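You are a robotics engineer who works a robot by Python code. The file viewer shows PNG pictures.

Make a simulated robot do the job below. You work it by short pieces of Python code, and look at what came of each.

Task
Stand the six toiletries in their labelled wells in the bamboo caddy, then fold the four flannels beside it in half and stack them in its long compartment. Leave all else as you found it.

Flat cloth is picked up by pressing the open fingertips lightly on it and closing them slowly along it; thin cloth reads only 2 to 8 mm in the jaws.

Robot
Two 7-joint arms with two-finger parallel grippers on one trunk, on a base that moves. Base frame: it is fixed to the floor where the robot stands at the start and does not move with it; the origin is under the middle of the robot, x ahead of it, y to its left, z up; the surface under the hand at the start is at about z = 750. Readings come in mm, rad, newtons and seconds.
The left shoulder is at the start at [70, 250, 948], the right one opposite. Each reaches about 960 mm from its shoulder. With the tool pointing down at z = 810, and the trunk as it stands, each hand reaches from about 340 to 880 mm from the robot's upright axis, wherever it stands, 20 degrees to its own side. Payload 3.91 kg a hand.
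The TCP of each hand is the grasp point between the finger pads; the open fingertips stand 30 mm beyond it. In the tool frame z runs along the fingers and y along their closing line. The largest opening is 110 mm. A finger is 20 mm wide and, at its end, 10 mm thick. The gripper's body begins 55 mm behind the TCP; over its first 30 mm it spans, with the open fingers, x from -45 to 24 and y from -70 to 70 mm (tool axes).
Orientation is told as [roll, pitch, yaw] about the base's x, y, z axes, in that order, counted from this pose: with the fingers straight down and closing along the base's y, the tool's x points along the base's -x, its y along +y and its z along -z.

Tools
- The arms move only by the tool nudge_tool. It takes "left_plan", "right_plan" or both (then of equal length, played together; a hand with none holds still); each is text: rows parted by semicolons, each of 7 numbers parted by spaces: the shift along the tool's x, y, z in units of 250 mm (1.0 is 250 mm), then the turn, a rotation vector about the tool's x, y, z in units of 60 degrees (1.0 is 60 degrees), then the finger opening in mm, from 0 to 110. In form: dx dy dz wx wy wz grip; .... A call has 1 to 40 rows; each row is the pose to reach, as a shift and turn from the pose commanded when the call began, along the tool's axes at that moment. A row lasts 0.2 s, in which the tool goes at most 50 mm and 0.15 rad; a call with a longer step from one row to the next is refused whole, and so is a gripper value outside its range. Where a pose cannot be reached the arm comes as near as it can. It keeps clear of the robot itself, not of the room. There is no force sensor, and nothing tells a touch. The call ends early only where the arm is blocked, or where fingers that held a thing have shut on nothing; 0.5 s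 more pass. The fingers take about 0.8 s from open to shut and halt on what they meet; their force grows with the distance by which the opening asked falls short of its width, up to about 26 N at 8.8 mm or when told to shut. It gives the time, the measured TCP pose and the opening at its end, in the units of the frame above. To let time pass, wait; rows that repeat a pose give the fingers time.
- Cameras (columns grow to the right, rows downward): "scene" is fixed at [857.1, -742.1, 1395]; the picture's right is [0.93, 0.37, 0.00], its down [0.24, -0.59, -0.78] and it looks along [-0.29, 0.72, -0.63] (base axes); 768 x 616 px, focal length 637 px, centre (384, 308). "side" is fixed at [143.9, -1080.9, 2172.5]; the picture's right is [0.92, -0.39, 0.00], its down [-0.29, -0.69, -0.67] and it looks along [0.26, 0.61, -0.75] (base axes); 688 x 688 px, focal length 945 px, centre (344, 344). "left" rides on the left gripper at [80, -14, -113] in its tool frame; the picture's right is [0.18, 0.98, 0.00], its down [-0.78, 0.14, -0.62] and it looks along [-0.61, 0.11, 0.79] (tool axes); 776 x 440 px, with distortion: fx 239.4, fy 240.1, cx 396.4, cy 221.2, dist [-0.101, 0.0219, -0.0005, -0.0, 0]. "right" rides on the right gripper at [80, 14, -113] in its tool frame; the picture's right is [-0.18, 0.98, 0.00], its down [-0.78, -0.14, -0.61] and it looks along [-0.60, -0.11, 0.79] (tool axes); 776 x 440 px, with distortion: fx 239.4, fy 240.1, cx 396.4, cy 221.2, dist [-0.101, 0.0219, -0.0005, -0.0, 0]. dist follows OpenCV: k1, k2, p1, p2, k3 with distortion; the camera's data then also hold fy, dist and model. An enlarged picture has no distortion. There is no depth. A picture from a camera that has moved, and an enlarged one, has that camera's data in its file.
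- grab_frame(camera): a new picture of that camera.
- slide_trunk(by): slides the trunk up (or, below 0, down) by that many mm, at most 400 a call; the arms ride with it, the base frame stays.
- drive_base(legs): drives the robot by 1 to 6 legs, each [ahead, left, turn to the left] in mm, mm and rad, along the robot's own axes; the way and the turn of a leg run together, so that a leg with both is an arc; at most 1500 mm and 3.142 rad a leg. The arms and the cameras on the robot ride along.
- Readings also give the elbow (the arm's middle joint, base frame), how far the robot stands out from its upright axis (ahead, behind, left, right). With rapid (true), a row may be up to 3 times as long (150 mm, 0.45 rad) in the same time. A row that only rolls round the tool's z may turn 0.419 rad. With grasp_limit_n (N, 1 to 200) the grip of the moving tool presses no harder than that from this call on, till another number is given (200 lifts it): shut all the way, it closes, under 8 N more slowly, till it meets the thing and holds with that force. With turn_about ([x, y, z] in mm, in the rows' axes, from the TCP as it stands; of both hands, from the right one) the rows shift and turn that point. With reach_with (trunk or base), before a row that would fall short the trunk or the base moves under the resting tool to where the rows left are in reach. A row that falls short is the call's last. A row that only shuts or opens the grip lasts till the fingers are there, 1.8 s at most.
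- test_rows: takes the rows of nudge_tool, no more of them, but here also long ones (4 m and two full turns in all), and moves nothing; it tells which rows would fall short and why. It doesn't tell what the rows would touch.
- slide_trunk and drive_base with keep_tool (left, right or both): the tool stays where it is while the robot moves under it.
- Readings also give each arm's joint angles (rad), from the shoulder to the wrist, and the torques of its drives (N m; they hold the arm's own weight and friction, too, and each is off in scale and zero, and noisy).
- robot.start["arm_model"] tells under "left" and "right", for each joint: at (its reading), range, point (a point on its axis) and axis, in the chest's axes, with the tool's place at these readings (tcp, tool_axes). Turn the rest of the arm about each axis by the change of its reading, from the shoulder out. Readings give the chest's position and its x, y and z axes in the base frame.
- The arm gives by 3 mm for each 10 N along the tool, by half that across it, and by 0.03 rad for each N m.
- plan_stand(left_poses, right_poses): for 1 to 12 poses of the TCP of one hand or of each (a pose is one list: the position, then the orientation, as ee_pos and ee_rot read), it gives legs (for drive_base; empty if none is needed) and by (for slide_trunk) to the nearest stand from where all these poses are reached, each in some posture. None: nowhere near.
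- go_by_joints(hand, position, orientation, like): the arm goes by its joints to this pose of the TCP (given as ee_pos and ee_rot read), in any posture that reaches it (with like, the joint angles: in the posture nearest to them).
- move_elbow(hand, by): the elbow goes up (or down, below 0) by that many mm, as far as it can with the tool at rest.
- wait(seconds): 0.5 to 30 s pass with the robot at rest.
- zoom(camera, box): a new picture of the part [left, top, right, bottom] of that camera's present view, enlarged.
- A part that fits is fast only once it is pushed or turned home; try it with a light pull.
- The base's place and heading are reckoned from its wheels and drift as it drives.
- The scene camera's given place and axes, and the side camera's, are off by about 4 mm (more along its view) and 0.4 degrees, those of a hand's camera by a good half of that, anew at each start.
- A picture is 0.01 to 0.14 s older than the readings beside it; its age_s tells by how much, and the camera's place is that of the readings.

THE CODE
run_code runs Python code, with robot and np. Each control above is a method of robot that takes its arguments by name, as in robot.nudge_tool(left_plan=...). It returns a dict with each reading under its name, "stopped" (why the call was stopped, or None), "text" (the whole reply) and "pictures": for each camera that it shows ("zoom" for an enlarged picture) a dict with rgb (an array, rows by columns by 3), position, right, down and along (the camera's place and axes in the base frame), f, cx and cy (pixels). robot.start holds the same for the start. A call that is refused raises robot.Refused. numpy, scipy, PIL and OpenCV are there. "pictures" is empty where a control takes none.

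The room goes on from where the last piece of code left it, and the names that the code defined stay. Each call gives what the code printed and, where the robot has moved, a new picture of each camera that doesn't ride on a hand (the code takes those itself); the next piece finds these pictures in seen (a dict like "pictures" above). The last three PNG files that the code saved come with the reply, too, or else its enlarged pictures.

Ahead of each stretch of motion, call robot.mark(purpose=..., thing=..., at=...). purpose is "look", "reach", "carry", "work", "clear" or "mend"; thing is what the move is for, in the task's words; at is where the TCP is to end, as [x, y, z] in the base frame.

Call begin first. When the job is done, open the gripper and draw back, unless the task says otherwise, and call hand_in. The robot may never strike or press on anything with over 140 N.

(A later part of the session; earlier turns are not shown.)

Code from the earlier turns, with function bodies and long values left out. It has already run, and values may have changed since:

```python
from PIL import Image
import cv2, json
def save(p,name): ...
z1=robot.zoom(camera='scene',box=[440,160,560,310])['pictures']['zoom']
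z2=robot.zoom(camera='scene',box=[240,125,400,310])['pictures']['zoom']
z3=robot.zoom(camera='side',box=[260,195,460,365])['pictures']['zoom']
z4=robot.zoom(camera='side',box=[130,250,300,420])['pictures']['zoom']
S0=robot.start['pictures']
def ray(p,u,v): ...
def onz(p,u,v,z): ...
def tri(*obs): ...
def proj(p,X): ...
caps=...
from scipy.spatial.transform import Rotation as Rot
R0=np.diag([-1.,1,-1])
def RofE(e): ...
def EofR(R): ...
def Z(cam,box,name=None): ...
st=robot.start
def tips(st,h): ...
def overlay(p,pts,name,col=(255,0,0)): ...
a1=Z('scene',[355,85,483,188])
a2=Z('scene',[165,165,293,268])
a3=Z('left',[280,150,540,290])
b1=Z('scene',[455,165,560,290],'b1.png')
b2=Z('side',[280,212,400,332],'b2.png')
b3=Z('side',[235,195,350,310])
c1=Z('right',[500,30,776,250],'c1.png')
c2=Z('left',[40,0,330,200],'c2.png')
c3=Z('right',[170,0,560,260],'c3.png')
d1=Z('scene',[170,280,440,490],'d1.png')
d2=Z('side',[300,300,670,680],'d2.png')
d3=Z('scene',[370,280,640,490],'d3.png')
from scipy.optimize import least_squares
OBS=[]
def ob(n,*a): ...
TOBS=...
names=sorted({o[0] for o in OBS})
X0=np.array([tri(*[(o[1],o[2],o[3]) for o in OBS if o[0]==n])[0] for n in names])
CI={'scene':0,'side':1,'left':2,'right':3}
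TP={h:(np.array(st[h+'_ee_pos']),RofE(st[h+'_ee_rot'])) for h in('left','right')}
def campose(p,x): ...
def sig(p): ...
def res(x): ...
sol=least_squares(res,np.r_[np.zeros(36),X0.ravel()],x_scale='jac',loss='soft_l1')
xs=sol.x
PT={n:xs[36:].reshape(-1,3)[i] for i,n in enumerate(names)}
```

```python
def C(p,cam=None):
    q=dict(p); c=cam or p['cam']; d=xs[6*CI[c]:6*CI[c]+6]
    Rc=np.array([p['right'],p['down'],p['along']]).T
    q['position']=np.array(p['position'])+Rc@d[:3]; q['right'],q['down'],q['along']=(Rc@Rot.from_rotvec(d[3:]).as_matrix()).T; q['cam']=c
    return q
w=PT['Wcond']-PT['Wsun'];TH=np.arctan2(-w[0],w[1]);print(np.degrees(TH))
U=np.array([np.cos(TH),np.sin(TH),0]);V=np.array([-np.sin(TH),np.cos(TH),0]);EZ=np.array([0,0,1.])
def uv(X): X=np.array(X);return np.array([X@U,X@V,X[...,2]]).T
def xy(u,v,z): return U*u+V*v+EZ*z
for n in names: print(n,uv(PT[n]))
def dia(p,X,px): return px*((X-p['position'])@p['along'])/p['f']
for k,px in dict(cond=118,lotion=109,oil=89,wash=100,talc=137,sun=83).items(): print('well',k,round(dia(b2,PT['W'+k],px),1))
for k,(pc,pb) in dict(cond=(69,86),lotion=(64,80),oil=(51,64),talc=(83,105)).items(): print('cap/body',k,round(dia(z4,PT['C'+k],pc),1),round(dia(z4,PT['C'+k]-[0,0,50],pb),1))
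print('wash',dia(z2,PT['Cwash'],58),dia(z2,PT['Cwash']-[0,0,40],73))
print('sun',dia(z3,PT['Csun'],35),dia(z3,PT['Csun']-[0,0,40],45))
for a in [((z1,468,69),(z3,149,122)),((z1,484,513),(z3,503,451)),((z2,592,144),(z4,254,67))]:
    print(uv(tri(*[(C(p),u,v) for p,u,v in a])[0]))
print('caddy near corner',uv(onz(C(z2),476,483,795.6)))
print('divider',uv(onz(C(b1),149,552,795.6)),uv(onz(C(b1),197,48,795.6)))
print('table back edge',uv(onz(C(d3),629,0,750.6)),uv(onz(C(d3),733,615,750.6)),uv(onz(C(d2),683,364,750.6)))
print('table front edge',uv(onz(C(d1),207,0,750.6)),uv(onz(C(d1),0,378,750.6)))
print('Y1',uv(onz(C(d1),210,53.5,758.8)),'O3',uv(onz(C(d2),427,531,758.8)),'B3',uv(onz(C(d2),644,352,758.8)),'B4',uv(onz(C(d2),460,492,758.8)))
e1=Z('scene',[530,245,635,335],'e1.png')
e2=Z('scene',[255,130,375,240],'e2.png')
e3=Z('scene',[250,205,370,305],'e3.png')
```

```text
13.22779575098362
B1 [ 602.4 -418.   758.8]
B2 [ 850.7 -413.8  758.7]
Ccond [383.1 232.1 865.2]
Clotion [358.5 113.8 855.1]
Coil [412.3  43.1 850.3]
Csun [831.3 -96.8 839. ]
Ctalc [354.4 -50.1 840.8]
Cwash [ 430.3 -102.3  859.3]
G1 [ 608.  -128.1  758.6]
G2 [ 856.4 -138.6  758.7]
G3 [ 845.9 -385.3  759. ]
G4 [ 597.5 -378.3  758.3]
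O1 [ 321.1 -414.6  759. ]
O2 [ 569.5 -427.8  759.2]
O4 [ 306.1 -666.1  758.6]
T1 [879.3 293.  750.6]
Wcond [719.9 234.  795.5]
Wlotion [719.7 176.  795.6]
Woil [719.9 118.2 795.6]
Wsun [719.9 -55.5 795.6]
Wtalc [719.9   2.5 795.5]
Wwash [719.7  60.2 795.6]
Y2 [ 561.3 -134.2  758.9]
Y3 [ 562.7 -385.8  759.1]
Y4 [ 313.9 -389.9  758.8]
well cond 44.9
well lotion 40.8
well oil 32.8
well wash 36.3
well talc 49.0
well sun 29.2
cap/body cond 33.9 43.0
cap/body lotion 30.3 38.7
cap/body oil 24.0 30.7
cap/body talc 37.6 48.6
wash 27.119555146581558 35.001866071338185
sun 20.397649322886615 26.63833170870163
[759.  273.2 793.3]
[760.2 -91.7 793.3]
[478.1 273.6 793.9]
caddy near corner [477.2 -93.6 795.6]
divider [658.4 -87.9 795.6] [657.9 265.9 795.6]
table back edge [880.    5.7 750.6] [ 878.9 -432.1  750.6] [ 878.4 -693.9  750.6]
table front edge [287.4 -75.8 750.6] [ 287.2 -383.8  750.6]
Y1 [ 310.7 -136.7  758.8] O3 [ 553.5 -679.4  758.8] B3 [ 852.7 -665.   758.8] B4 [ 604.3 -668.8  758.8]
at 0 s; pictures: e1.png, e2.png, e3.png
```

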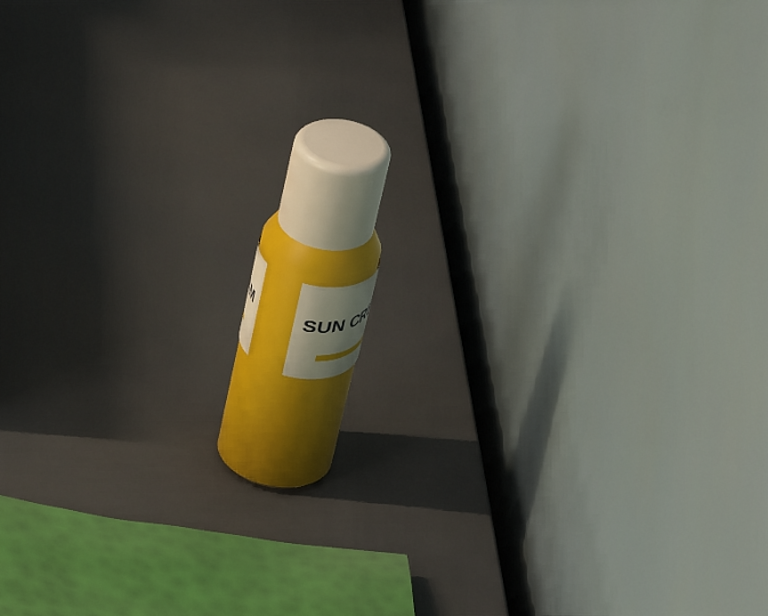

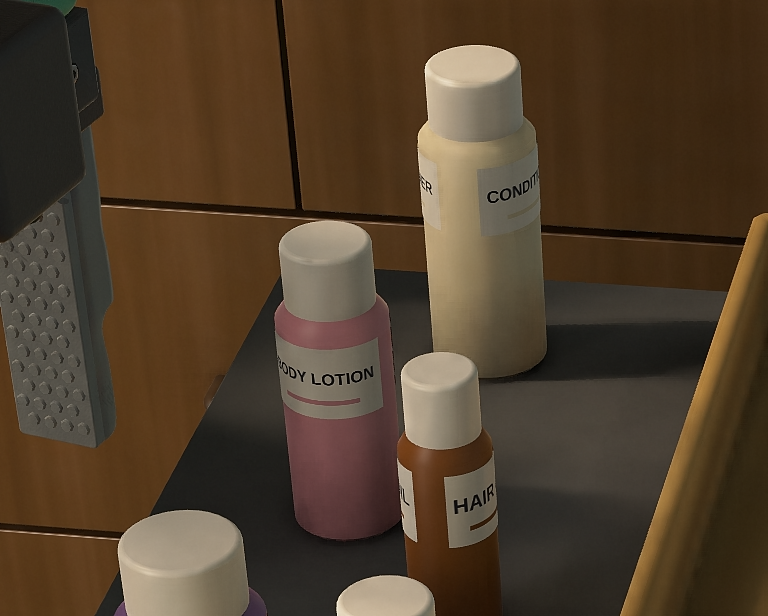

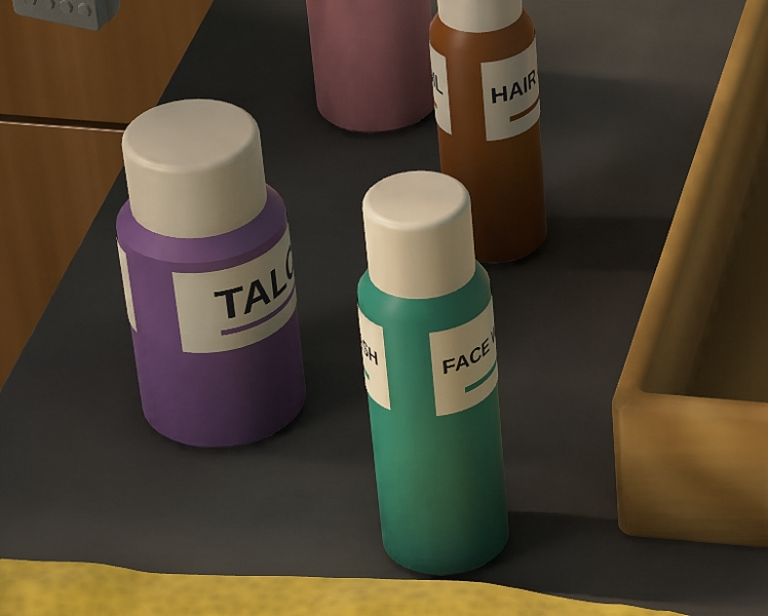

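```python
from scipy.ndimage import map_coordinates, gaussian_filter
def edge_find(p,q,n,R=6,blur=1.0):
    key='_g%.1f'%blur
    if key not in p: p[key]=np.stack([gaussian_filter(np.sqrt(p['rgb'][...,c].astype(float)+4),blur) for c in range(3)],-1)
    im=p[key];t=np.arange(-R,R+.01,.25)
    tang=np.stack([-n[:,1],n[:,0]],1);acc=0
    for s in(-2,0,2):
        P=q[:,None,:]+s*tang[:,None,:]+t[None,:,None]*n[:,None,:]
        acc=acc+np.stack([map_coordinates(im[...,c],[P[...,1],P[...,0]],order=1,mode='nearest') for c in range(3)],-1)/3
    g=np.linalg.norm(acc[:,4:]-acc[:,:-4],axis=-1);tt=t[2:-2]
    i=g.argmax(1);H,W=im.shape[:2]
    ok=(i>0)&(i<len(tt)-1)&(q[:,0]>R)&(q[:,0]<W-R)&(q[:,1]>R)&(q[:,1]<H-R)&(g.max(1)>0.12)
    return q+tt[i][:,None]*n,ok
def circ(c,r,a): return np.array(c)+r*np.stack([np.cos(a),np.sin(a),0*a],1)
def fit_well(pics,c,r,fixz=True,R=(7,4),arc=None,fixr=False):
    a=np.linspace(0,2*np.pi,72,endpoint=False) if arc is None else arc;x=np.r_[c[:2],r];z=c[2]
    for RR in R:
        D=[]
        for p in pics:
            q=proj(p,circ([x[0],x[1],z],x[2],a));t=proj(p,circ([x[0],x[1],z],x[2],a+1e-3))-q;n=np.stack([t[:,1],-t[:,0]],1);n/=np.linalg.norm(n,axis=1)[:,None]
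            e,ok=edge_find(p,q,n,RR);D.append((p,e,n,ok))
        f=lambda x:np.concatenate([((proj(p,circ([x[0],x[1],z],x[2],a))-e)*n).sum(1)[ok] for p,e,n,ok in D]+[[(x[2]-r)*(50 if fixr else 0)]])
        s=least_squares(f,x,loss='cauchy',f_scale=.7);x=s.x
    return np.array([x[0],x[1],z]),x[2],np.median(np.abs(s.fun))
WR=dict(cond=22.4,lotion=20.4,oil=16.4,wash=18.2,talc=24.5,sun=14.6);WELL={}
B1,B2=C(b1),C(b2)
for k in WR:
    o=[fit_well(ps,PT['W'+k],WR[k]) for ps in([B1],[B2],[B1,B2])]
    print(k,[(uv(c).round(2).tolist(),round(r,2),round(m,2)) for c,r,m in o]);WELL[k]=o[2][0];WR[k]=o[2][1]
def sil(p,b,ax,r,hs):
    # silhouette points of a cylinder with base point b, axis ax
    c=b+hs[:,None]*ax;d=c-p['position'];d=d-(d@ax)[:,None]*ax;L=np.linalg.norm(d,axis=1)[:,None];d/=L
    s=np.cross(d,ax);k=r/L
    return np.r_[c+r*(s*np.sqrt(1-k*k)-d*k),c+r*(-s*np.sqrt(1-k*k)-d*k)]
def fit_cyl(pics,b,r,hs,R=(12,6,3),tilt=False,fixr=False,ax0=(0,0),draw=None):
    x=np.r_[b[:2],r,ax0];z=b[2]
    def mod(p,x,h):
        ax=np.array([x[3],x[4],1.]);ax/=np.linalg.norm(ax);return proj(p,sil(p,np.array([x[0],x[1],z]),ax,x[2],h))
    for RR in R:
        D=[]
        for i,p in enumerate(pics):
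            h=hs[i] if isinstance(hs,list) else hs
            q=mod(p,x,h);t=mod(p,x,h+.1)-q;n=np.stack([t[:,1],-t[:,0]],1);n/=np.linalg.norm(n,axis=1)[:,None]
            e,ok=edge_find(p,q,n,RR);D.append((p,e,n,ok,h))
        f=lambda x:np.concatenate([((mod(p,x,h)-e)*n).sum(1)[ok] for p,e,n,ok,h in D]+[[(x[2]-r)*(50 if fixr else 0)],(x[3:]-ax0)*(20 if tilt else 1e5)])
        s=least_squares(f,x,loss='cauchy',f_scale=max(.7,RR/6),x_scale=[1,1,1,.01,.01]);x=s.x
    if draw:
        ims=[]
        for p,e,n,ok,h in D:
            im=np.ascontiguousarray(p['rgb']).astype(np.uint8).copy()
            for q in mod(p,x,h): cv2.circle(im,(int(round(q[0])),int(round(q[1]))),1,(255,0,0),-1)
            ims.append(cv2.resize(im,(int(im.shape[1]*616/im.shape[0]),616)))
        Image.fromarray(np.concatenate(ims,1)).save(draw)
    return np.array([x[0],x[1],z]),x[2],x[3:],np.median(np.abs(s.fun))
ZT=750.6;BOT={};BR={};BH={k:PT['C'+k][2]-ZT for k in WR}
for k,ps in dict(cond=[e2,z4],lotion=[e2,z4],oil=[e3,z4],talc=[e3,z4],wash=[e3,c1],sun=[e1,z3]).items():
    ps=[campose(p,xs) for p in ps]
    b,r,ax,m=fit_cyl(ps,np.r_[PT['C'+k][:2],ZT],WR[k]-1,np.arange(5,BH[k]-36,2.),R=(7,4,3))
    BOT[k]=b;BR[k]=r;print(k,b,PT['C'+k],round(r,2),round(WR[k],2),round(m,2),BH[k])
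```

```text
cond [([719.49, 234.57, 795.54], np.float64(22.31), np.float64(0.24)), ([719.69, 234.21, 795.54], np.float64(22.26), np.float64(0.25)), ([719.62, 234.31, 795.54], np.float64(22.25), np.float64(0.27))]
lotion [([719.5, 176.5, 795.58], np.float64(20.3), np.float64(0.3)), ([719.7, 176.25, 795.58], np.float64(20.27), np.float64(0.24)), ([719.63, 176.32, 795.58], np.float64(20.27), np.float64(0.27))]
oil [([719.52, 118.65, 795.56], np.float64(16.38), np.float64(0.21)), ([719.74, 118.4, 795.56], np.float64(16.32), np.float64(0.23)), ([719.65, 118.47, 795.56], np.float64(16.31), np.float64(0.25))]
wash [([719.55, 60.81, 795.55], np.float64(18.41), np.float64(0.25)), ([719.79, 60.53, 795.55], np.float64(18.28), np.float64(0.22)), ([719.73, 60.59, 795.55], np.float64(18.3), np.float64(0.25))]
talc [([719.53, 2.92, 795.51], np.float64(24.34), np.float64(0.26)), ([719.8, 2.63, 795.51], np.float64(24.26), np.float64(0.24)), ([719.71, 2.72, 795.51], np.float64(24.27), np.float64(0.28))]
sun [([719.6, -55.08, 795.56], np.float64(14.44), np.float64(0.24)), ([719.84, -55.27, 795.56], np.float64(14.35), np.float64(0.24)), ([719.72, -55.22, 795.56], np.float64(14.37), np.float64(0.27))]
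cond [319.2 313.7 750.6] [319.9 313.7 865.2] 21.11 22.25 0.24 114.59650705127717
lotion [322.7 192.5 750.6] [323.  192.8 855.1] 19.04 20.27 0.26 104.49689434542597
oil [391.2 136.3 750.6] [391.5 136.3 850.3] 15.04 16.31 0.48 99.73988885827282
talc [356.3  31.9 750.6] [356.4  32.3 840.8] 23.1 24.27 0.45 90.21325287899072
wash [442.8  -2.4 750.6] [442.3  -1.1 859.3] 17.09 18.3 0.27 108.72321398915119
sun [831.4  95.7 750.6] [831.4  96.  839. ] 13.07 14.37 0.47 88.42929137709393
at 0 s; pictures: none, as the robot has not moved
```

```python
HANDS=('left','right')
CMD={h:[np.array(st[h+'_ee_pos'],float),RofE(st[h+'_ee_rot']),110.] for h in HANDS}
LAST=st
def Rtab(yaw_deg,tilt_deg=0):
    # yaw relative to the table; tilt>0: fingers point toward +u (hand leans to the robot)
    return Rot.from_rotvec(-V*np.radians(tilt_deg)).as_matrix()@Rot.from_rotvec(EZ*(TH+np.radians(yaw_deg))).as_matrix()@R0
def make_rows(segs,smooth=2.0):
    # segs: list of dict(left=(pos,R,grip), right=..., v=mm per row, n=min rows); None keeps a value
    hs=[h for h in HANDS if any(h in s for s in segs)]
    cur={h:np.r_[CMD[h][0],0,0,0,CMD[h][2]] for h in hs};K={h:[cur[h].copy()] for h in hs};T=[0.]
    for s in segs:
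        n=s.get('n',0.01)
        for h in hs:
            k=cur[h].copy()
            if h in s:
                p,R,g=s[h]
                if p is not None:k[:3]=p
                if R is not None:k[3:6]=Rot.from_matrix(CMD[h][1].T@R).as_rotvec()
                if g is not None:k[6]=g
            n=max(n,np.linalg.norm(k[:3]-cur[h][:3])/s.get('v',44),np.linalg.norm(k[3:6]-cur[h][3:6])/s.get('w',.13))
            cur[h]=k;K[h].append(k)
        T.append(T[-1]+n)
    T=np.array(T);N=int(np.ceil(T[-1]+smooth-1e-6));sc_=(T[-1]+smooth)/N;out={}
    for h in hs:
        A=np.array(K[h]);rows=[]
        for i in range(1,N+1):
            ts=i*sc_-np.linspace(0,smooth,21)
            r=np.array([np.interp(ts,T,A[:,j]).mean() for j in range(6)])
            j=min(max(np.searchsorted(T,i*sc_-smooth/2),1),len(T)-1)
            rows.append(np.r_[r,A[j,6]])
        rows[-1]=A[-1].copy();out[h]=np.array(rows)
    return out
def fmt(h,rows):
    P,R,_=CMD[h]
    return '; '.join(' '.join('%.5f'%x for x in np.r_[R.T@(r[:3]-P)/250,r[3:6]/(np.pi/3)])+' %.1f'%r[6] for r in rows)
def report(o,hs=HANDS):
    for h in hs:
        P=np.array(o[h+'_ee_pos']);R=RofE(o[h+'_ee_rot'])
        print(h,'t',o['time'],'pos',P,'uv',uv(P),'err',P-CMD[h][0],'rot err',Rot.from_matrix(R@CMD[h][1].T).as_rotvec().round(4).tolist(),'w',o[h+'_gripper_width'])
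    if o['stopped']: print('STOPPED',o['stopped'],o['text'])
def run_rows(rows,**kw):
    global LAST
    o=robot.nudge_tool(**{h+'_plan':fmt(h,r) for h,r in rows.items()},**kw);LAST=o
    for h,r in rows.items():
        CMD[h]=[r[-1,:3].copy(),CMD[h][1]@Rot.from_rotvec(r[-1,3:6]).as_matrix(),r[-1,6]]
    report(o,list(rows));return o
def move(segs,smooth=2.0,**kw): return run_rows(make_rows(segs,smooth),**kw)
def test(segs,smooth=2.0):
    rows=make_rows(segs,smooth);o=robot.test_rows(**{h+'_plan':fmt(h,r) for h,r in rows.items()});print(len(next(iter(rows.values()))),'rows:',o['text'][:900]);return o
RB=Rtab(-45)
BOT['wash']=np.array([442.4,-1.5,ZT])
def top(k): return BOT[k]+EZ*BH[k]
k='cond'
segs=[dict(left=(top(k)+[25,-8,52],RB,64)),dict(left=(top(k)+[0,0,42],RB,64),v=25)]
test(segs+[dict(left=(top(k)+[0,0,8],RB,64)),dict(left=(top(k)+[0,0,70],RB,64)),dict(left=(WELL[k]+[0,0,130],RB,64)),dict(left=(WELL[k]+[0,0,80],RB,64))])
```

```text
19 rows: every row is in reach
at 0 s; pictures: scene, side
```

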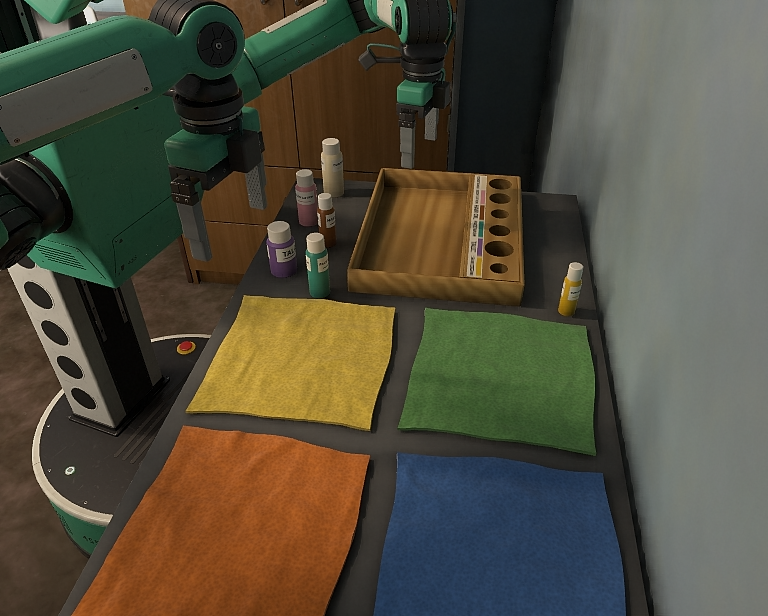

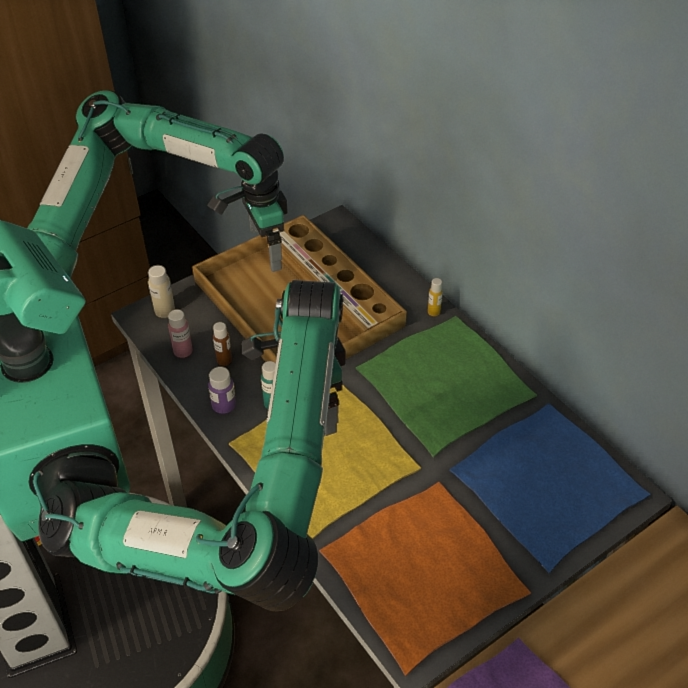

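```python
SC=C(S0['scene'],'scene');SD=C(S0['side'],'side')
for u,v in[(190,282),(240,285)]: X=onz(SC,u,v,0);print(X,uv(X))
for u,v in[(100,360),(150,330)]: X=onz(SD,u,v,0);print(X,uv(X))
f1=Z('side',[0,100,260,400],'f1.png');f2=Z('scene',[160,0,560,320],'f2.png')
```

```text
[-520.8  745.     0. ] [-336.5  844.4    0. ]
[-337.8  795.7    0. ] [-146.8  851.9    0. ]
[175.9 929.5   0. ] [383.9 864.6   0. ]
[347.5 991.1   0. ] [565.1 885.3   0. ]
at 0 s; pictures: f1.png, f2.png
```

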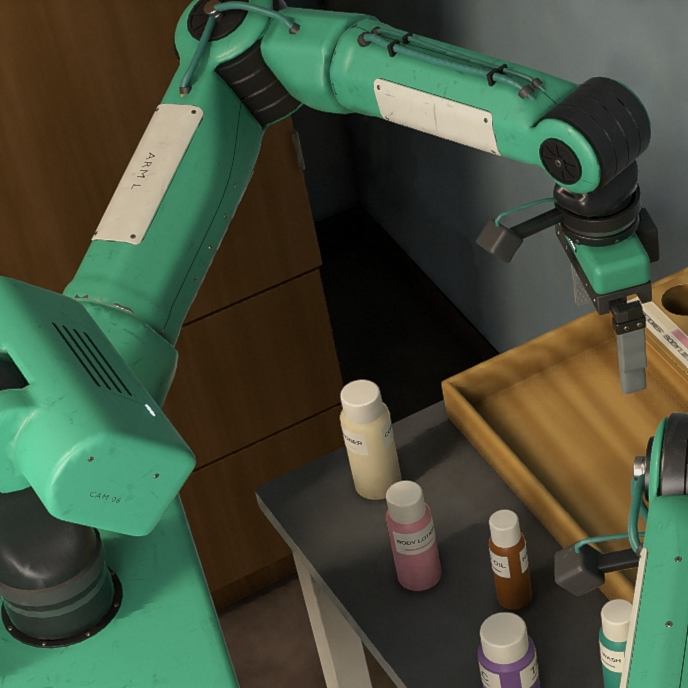

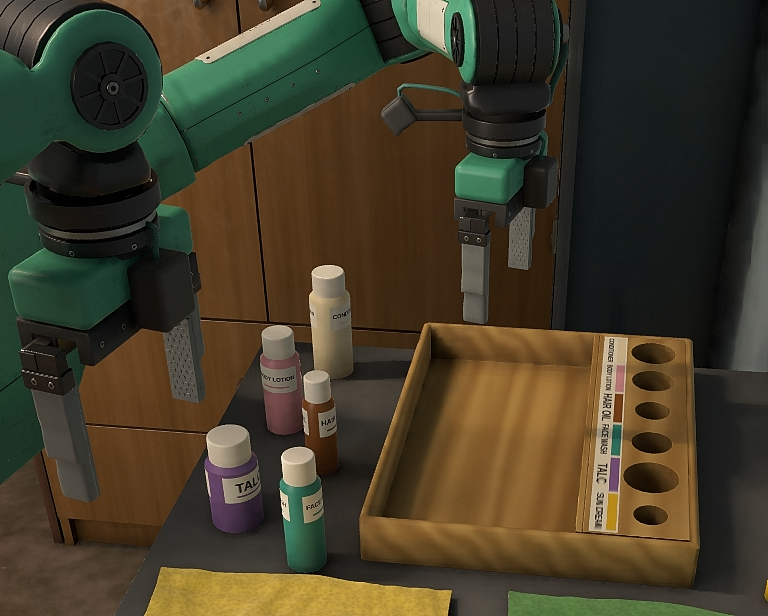

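```python
robot.mark(purpose='reach',thing='conditioner bottle',at=(top(k)+[0,0,8]).round().tolist())
o=move(segs)
def ZP(cam,X,half,name=None):
    # enlarged picture about the 3D point X, with the calibration applied
    base=robot.grab_frame(camera=cam)['pictures'][cam];q=proj(C(base,cam),X)[0];H,W=base['rgb'].shape[:2]
    hx=half*W/H;cx=np.clip(q[0],hx,W-hx);cy=np.clip(q[1],half,H-half)
    return C(Z(cam,[round(cx-hx),round(cy-half),round(cx+hx),round(cy+half)],name))
hl=ZP('left',top(k)-[0,0,20],110,'h.png')
im=overlay(hl,np.r_[circ(top(k),16.8,np.linspace(0,6.28,24)),tips(o,'left')],'h.png')
s1=ZP('scene',top(k),52);overlay(s1,tips(o,'left'),'s1.png')
s2=ZP('side',top(k),58);overlay(s2,tips(o,'left'),'s2.png')
print(o['left_elbow'],o['chest position'])
```

```text
left t 2.6 pos [319.  313.9 908.2] uv [382.4 232.6 908.2] err [-0.2  0.2  1. ] rot err [-0.0021, -0.0034, 0.0015] w 63.8
[160.0, 636.1, 1004.0] [2.7, 0.4, 947.5]
at 3 s; pictures: scene, side, h.png, s1.png, s2.png
```

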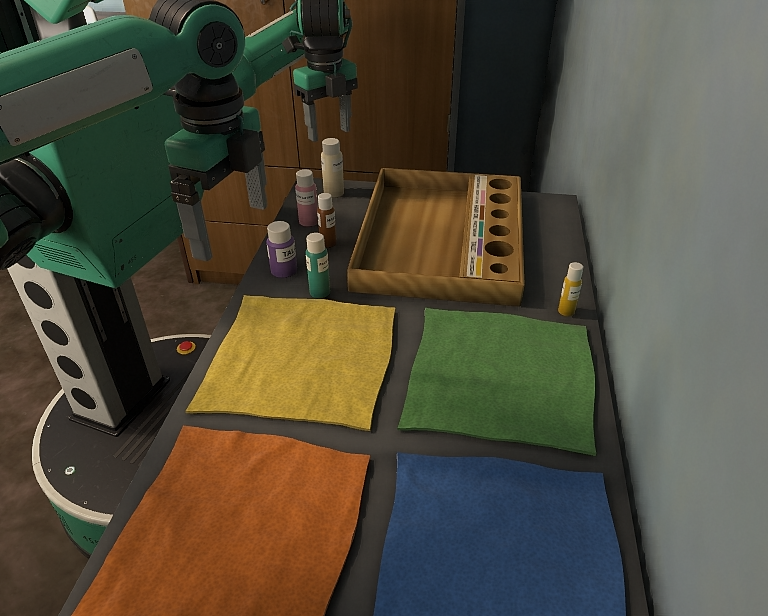

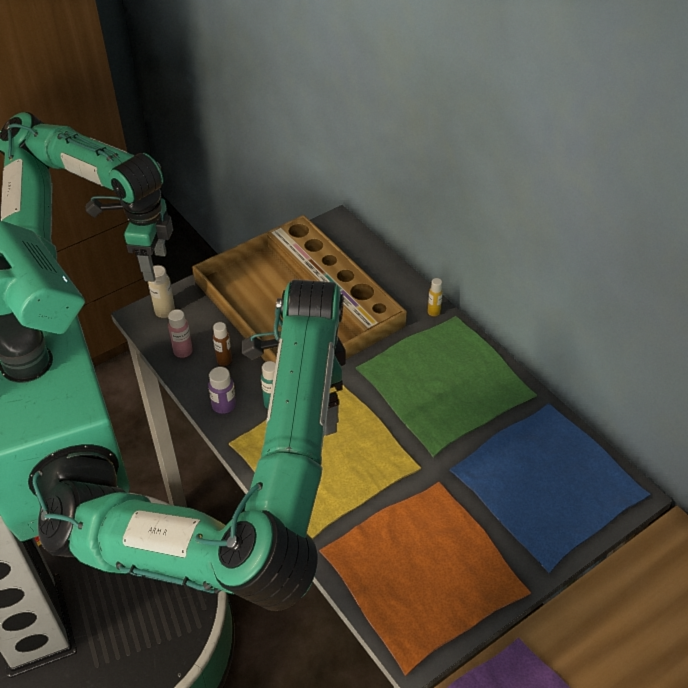

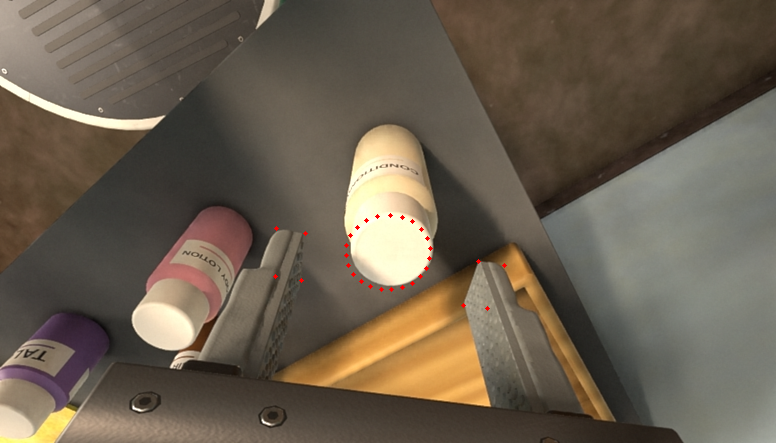

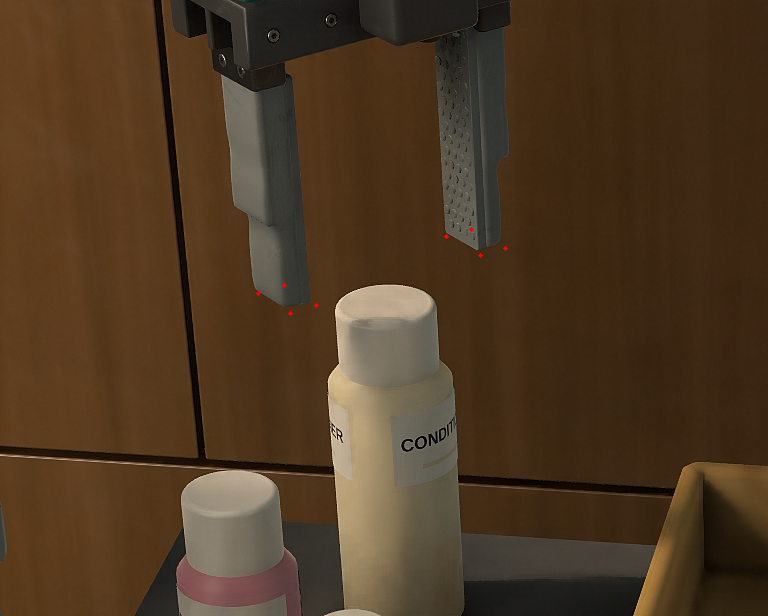

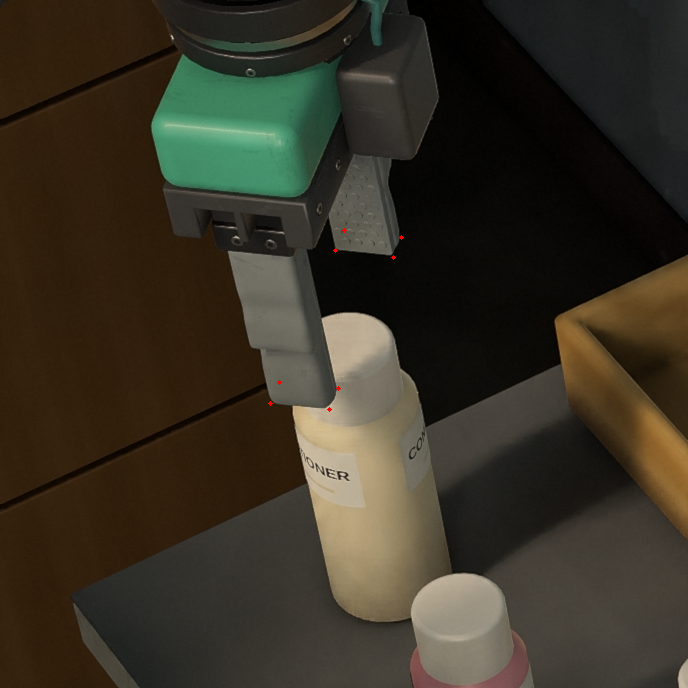

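```python
gp=top(k)+[0.4,0.4,7.5]
o=move([dict(left=(gp,None,None),v=25)],smooth=1.5)
o=run_rows({'left':np.array([np.r_[CMD['left'][0],0,0,0,0]])},grasp_limit_n=12)
assert 28<o['left_gripper_width']<38
hov=np.r_[WELL[k][:2],gp[2]+53]
robot.mark(purpose='carry',thing='conditioner bottle',at=np.r_[WELL[k][:2],gp[2]+7].round().tolist())
o=move([dict(left=(gp+[0,0,50],None,None),v=35),dict(left=(gp+U*45+[0,0,80],None,None),v=40),dict(left=(hov-U*25+[0,0,24],None,None)),dict(left=(hov,None,None),v=20)])
def look_held(k,zb,R=(14,7,3)):
    Wc=WELL[k];mid=Wc+[0,0,30]
    ps=[ZP('scene',mid,52),ZP('side',mid,58)]
    P=np.array(LAST['left_ee_pos']);b=np.r_[P[:2],zb]
    r=fit_cyl(ps,b,BR[k],np.arange(4,BH[k]-36,1.5),R=R,tilt=True,fixr=True,draw='fit.png')
    print('bottle bottom',r[0].round(2).tolist(),'tilt',r[2].round(4).tolist(),'res',round(r[3],2),'to well',(Wc-r[0]).round(2).tolist())
    return r,ps
r_,ps=look_held(k,ZT+53)
hl=ZP('left',WELL[k]+[0,0,20],60,'h.png')
```

```text
left t 3.6 pos [318.4 314.  873.2] uv [381.8 232.8 873.2] err [-1.2 -0.1  0.5] rot err [-0.0021, -0.0034, 0.0015] w 63.8
left t 5.9 pos [319.1 314.1 873.5] uv [382.5 232.7 873.5] err [-0.5  0.   0.8] rot err [-0.003, -0.0029, 0.0015] w 32.6
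left t 9.0 pos [646.2 392.6 926.3] uv [718.9 234.3 926.3] err [-0.7 -0.2  0.6] rot err [0.0028, 0.0006, -0.0005] w 32.3
bottle bottom [644.05, 395.88, 803.6] tilt [0.0022, -0.0146] res 0.29 to well [2.86, -3.12, -8.06]
at 9 s; pictures: scene, side, fit.png, h.png
```

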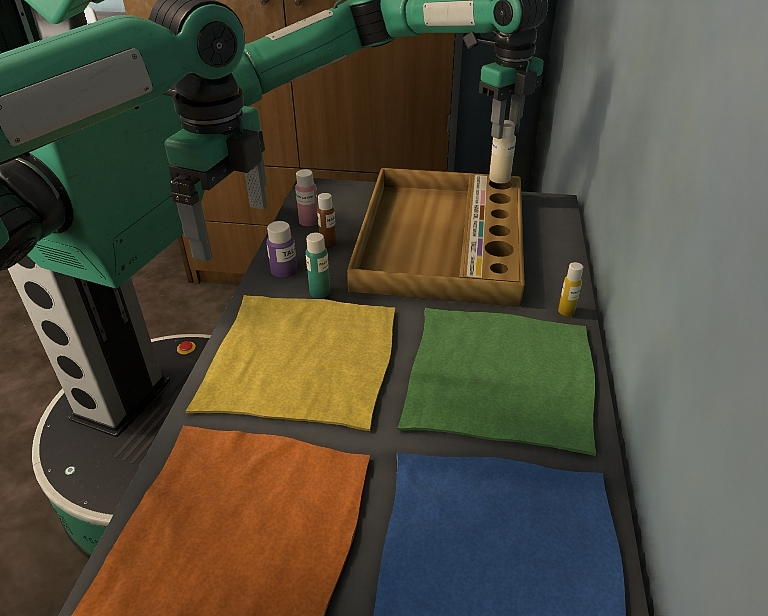

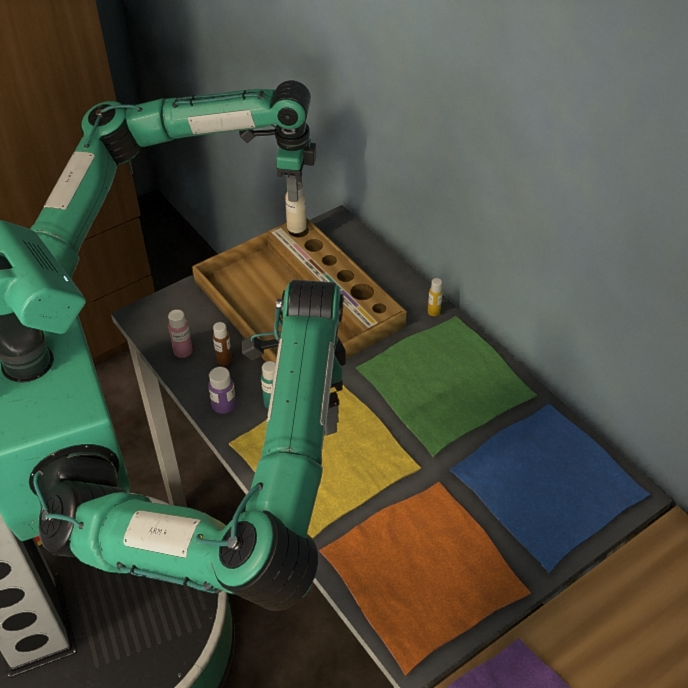

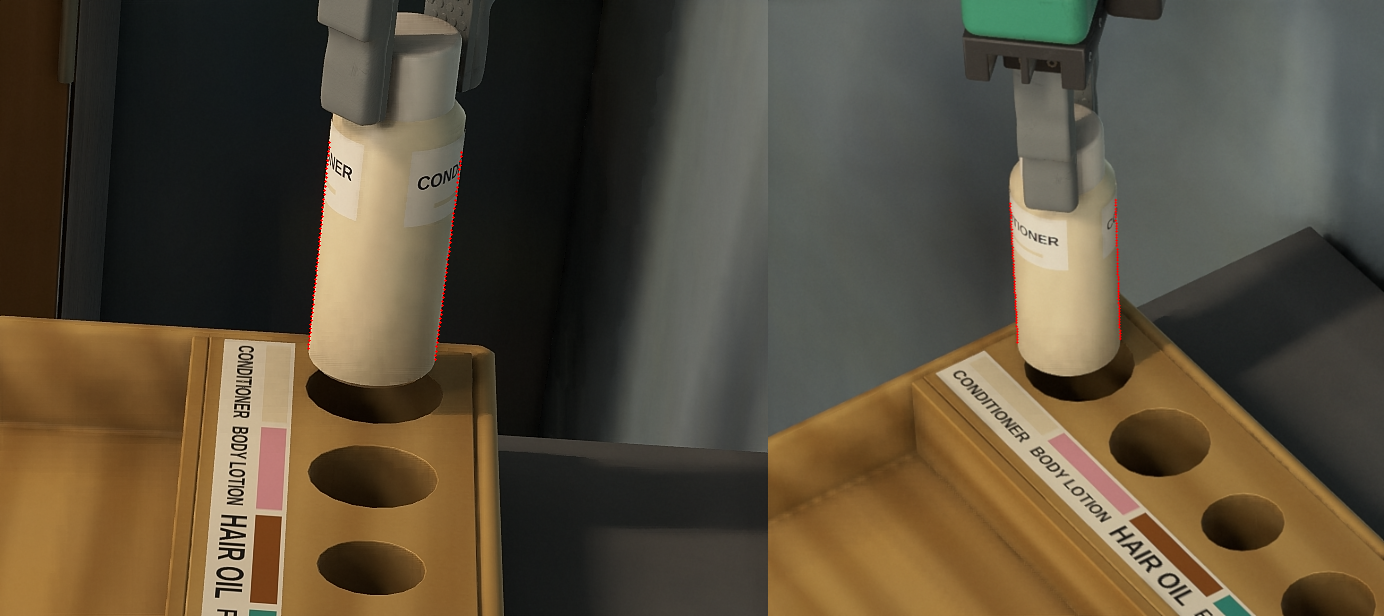

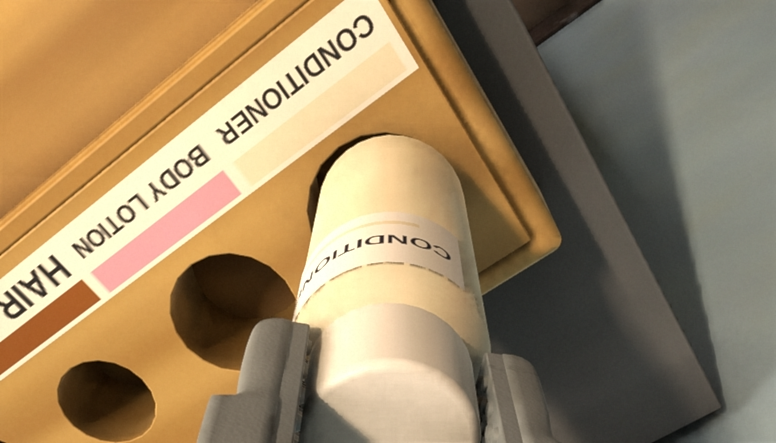

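```python
def reg_hand(p,items,R=(12,6,3)):
    # register a hand picture on well rims; items: list of (name, arc angles)
    x=np.zeros(6);P0=np.array(LAST['left_ee_pos'])
    def cam(x):
        q=dict(p);Q=Rot.from_rotvec(x[3:]).as_matrix();q['position']=P0+x[:3]+Q@(p['position']-P0)
        for n in('right','down','along'):q[n]=Q@p[n]
        return q
    edge_find(p,np.zeros((1,2)),np.array([[1.,0]]))
    for RR in R:
        c=cam(x);D=[]
        for n_,a in items:
            X=circ(WELL[n_],WR[n_],a);q=proj(c,X);t=proj(c,circ(WELL[n_],WR[n_],a+1e-3))-q;n=np.stack([t[:,1],-t[:,0]],1);n/=np.linalg.norm(n,axis=1)[:,None]
            e,ok=edge_find(p,q,n,RR);D.append((X[ok],e[ok],n[ok]))
        X,e,n=[np.concatenate(a) for a in zip(*D)]
        s=least_squares(lambda x:np.r_[((proj(cam(x),X)-e)*n).sum(1),x/[4,4,3,.004,.004,.006]],x,loss='cauchy',f_scale=max(.7,RR/6),x_scale=[1,1,1,.003,.003,.003]);x=s.x
    print('hand reg',x[:3].round(2).tolist(),x[3:].round(4).tolist(),'res',np.median(np.abs(s.fun)).round(2))
    return cam(x),x
AA=np.linspace(0,2*np.pi,60,endpoint=False)
hr,hx=reg_hand(hl,[('lotion',TH+np.radians(np.linspace(100,330,40))),('oil',AA),('cond',TH+np.radians(np.linspace(160,240,14)))])
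hs_=np.arange(4,BH[k]-36,1.5)
r3=fit_cyl(ps+[hr],r_[0],BR[k],[hs_,hs_,np.arange(4,60,1.)],R=(7,3),tilt=True,fixr=True,ax0=tuple(r_[2]),draw='fit.png');print(r3[0].round(2).tolist(),r3[2].round(4).tolist(),r3[3],(WELL[k]-r3[0]).round(2).tolist())
overlay(hr,np.r_[circ(WELL['cond'],WR['cond'],AA),circ(WELL['lotion'],WR['lotion'],AA),circ(r3[0],BR[k]-1,AA)],'h.png')
overlay(ps[0],np.r_[circ(r3[0],BR[k]-1,AA[::2])],'s1.png')
```

```text
hand reg [-2.52, 2.04, 2.67] [0.0009, -0.0028, 0.0006] res 0.22
[644.15, 396.18, 803.6] [-0.0009, -0.0175] 0.4342707808481304 [2.76, -3.42, -8.06]
at 9 s; pictures: h.png, s1.png
```

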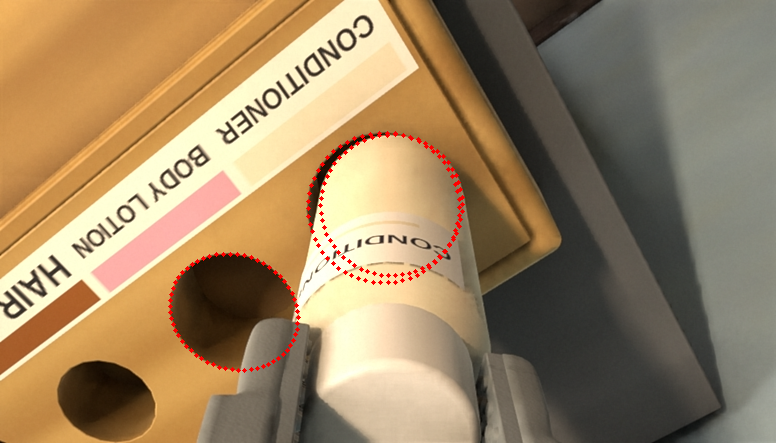

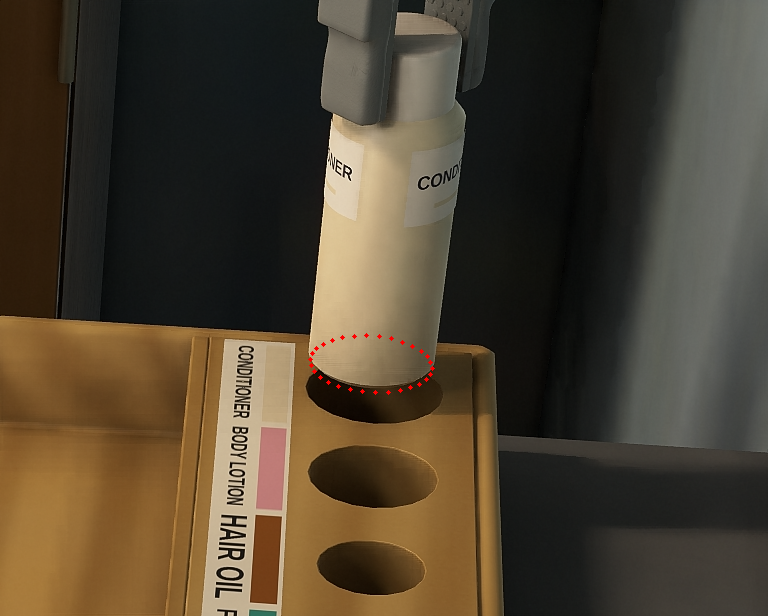

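```python
im=np.clip((hr['rgb']/255.)**.6*255,0,255).astype(np.uint8).copy()
for z,c in((754,(255,0,0)),(760,(0,255,0)),(770,(0,0,255))):
    for q in proj(hr,circ(np.r_[WELL['lotion'][:2],z],WR['lotion'],AA[::2])): cv2.circle(im,(int(round(q[0])),int(round(q[1]))),0,c,-1)
Image.fromarray(cv2.resize(im[230:400,140:340],None,fx=4,fy=4,interpolation=cv2.INTER_CUBIC)).save('w.png')
def correct(k,b,tilt,dz=-4,gain=.8):
    P,R,_=CMD['left'];rv=np.array([tilt[1],-tilt[0],0])*gain;Q=Rot.from_rotvec(rv).as_matrix()
    newb=np.r_[WELL[k][:2],b[2]+dz];return newb+Q@(P-b),Q@R
P,R=correct(k,np.array([644.1,396.0,803.6]),[0.0005,-0.016],dz=-5)
o=move([dict(left=(P,R,None),n=1)],smooth=1)
r_,ps=look_held(k,ZT+48)
```

```text
left t 9.6 pos [649.2 390.9 921.5] uv [721.4 232.  921.5] err [-0.5 -0.2  0.8] rot err [0.0018, -0.0022, -0.0005] w 32.3
bottle bottom [647.19, 392.44, 798.6] tilt [-0.0004, -0.0005] res 0.32 to well [-0.28, 0.32, -3.06]
at 10 s; pictures: scene, side, w.png, fit.png
```

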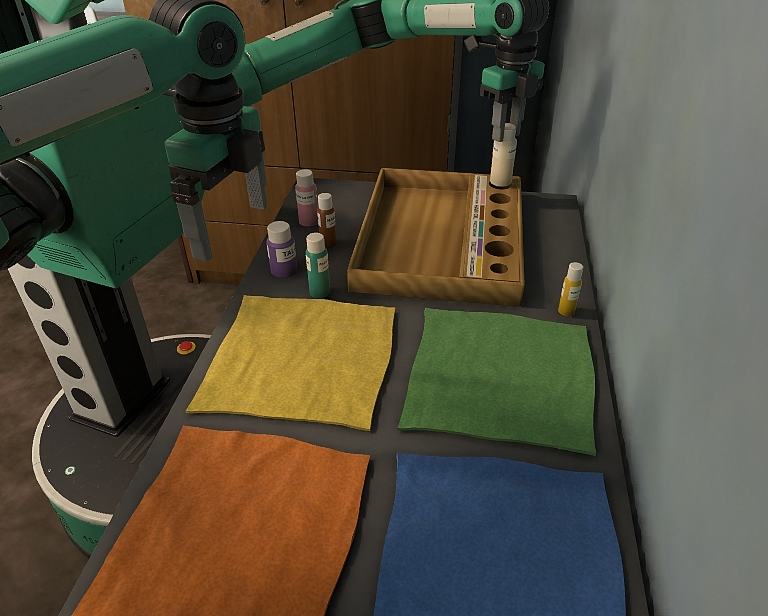

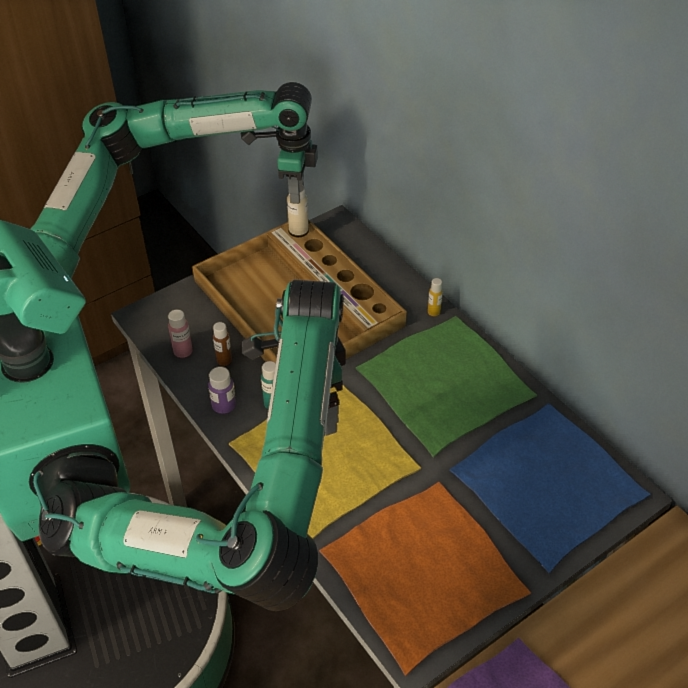

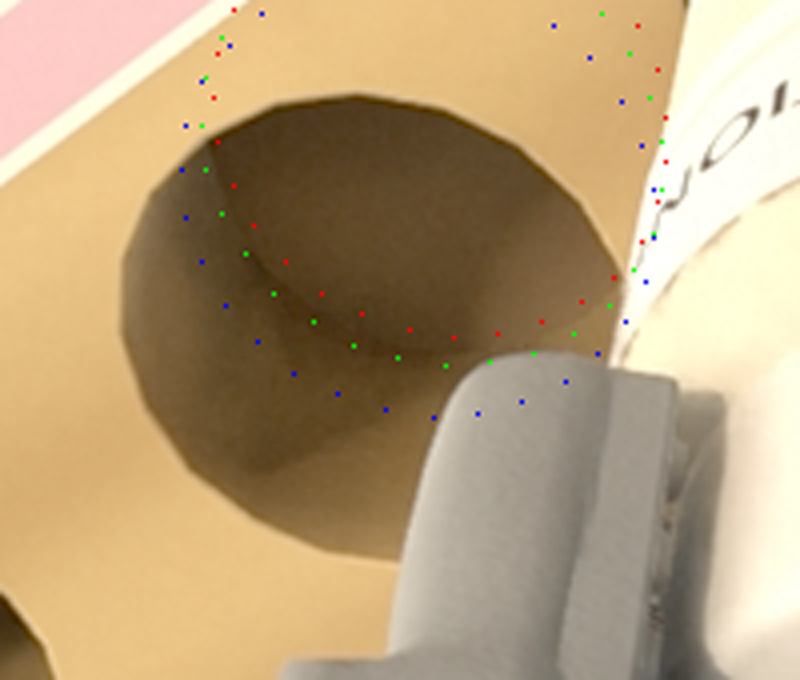

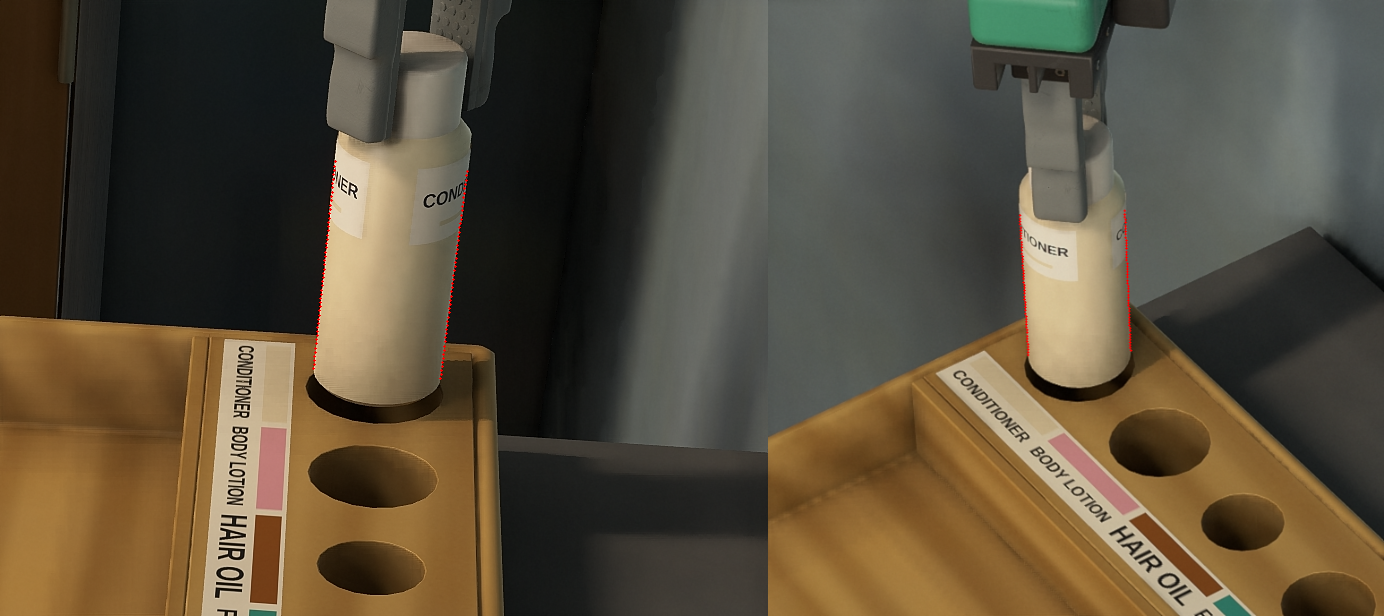

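```python
P=CMD['left'][0]+[-0.2,0.2,0]
o=move([dict(left=(P-[0,0,10],None,None),v=6),dict(left=(P-[0,0,42.5],None,None),v=14)],smooth=1)
s1=ZP('scene',WELL[k]+[0,0,30],52,'s1.png')
print(o['left_joint torques'])
```

```text
left t 11.0 pos [649.  391.3 878.4] uv [721.3 232.4 878.4] err [-0.5  0.   0.2] rot err [0.0018, -0.0022, -0.0005] w 32.3
[21.8, -5.43, 11.17, -0.09, 0.06, -0.01, 0.02]
at 11 s; pictures: scene, side, s1.png
```

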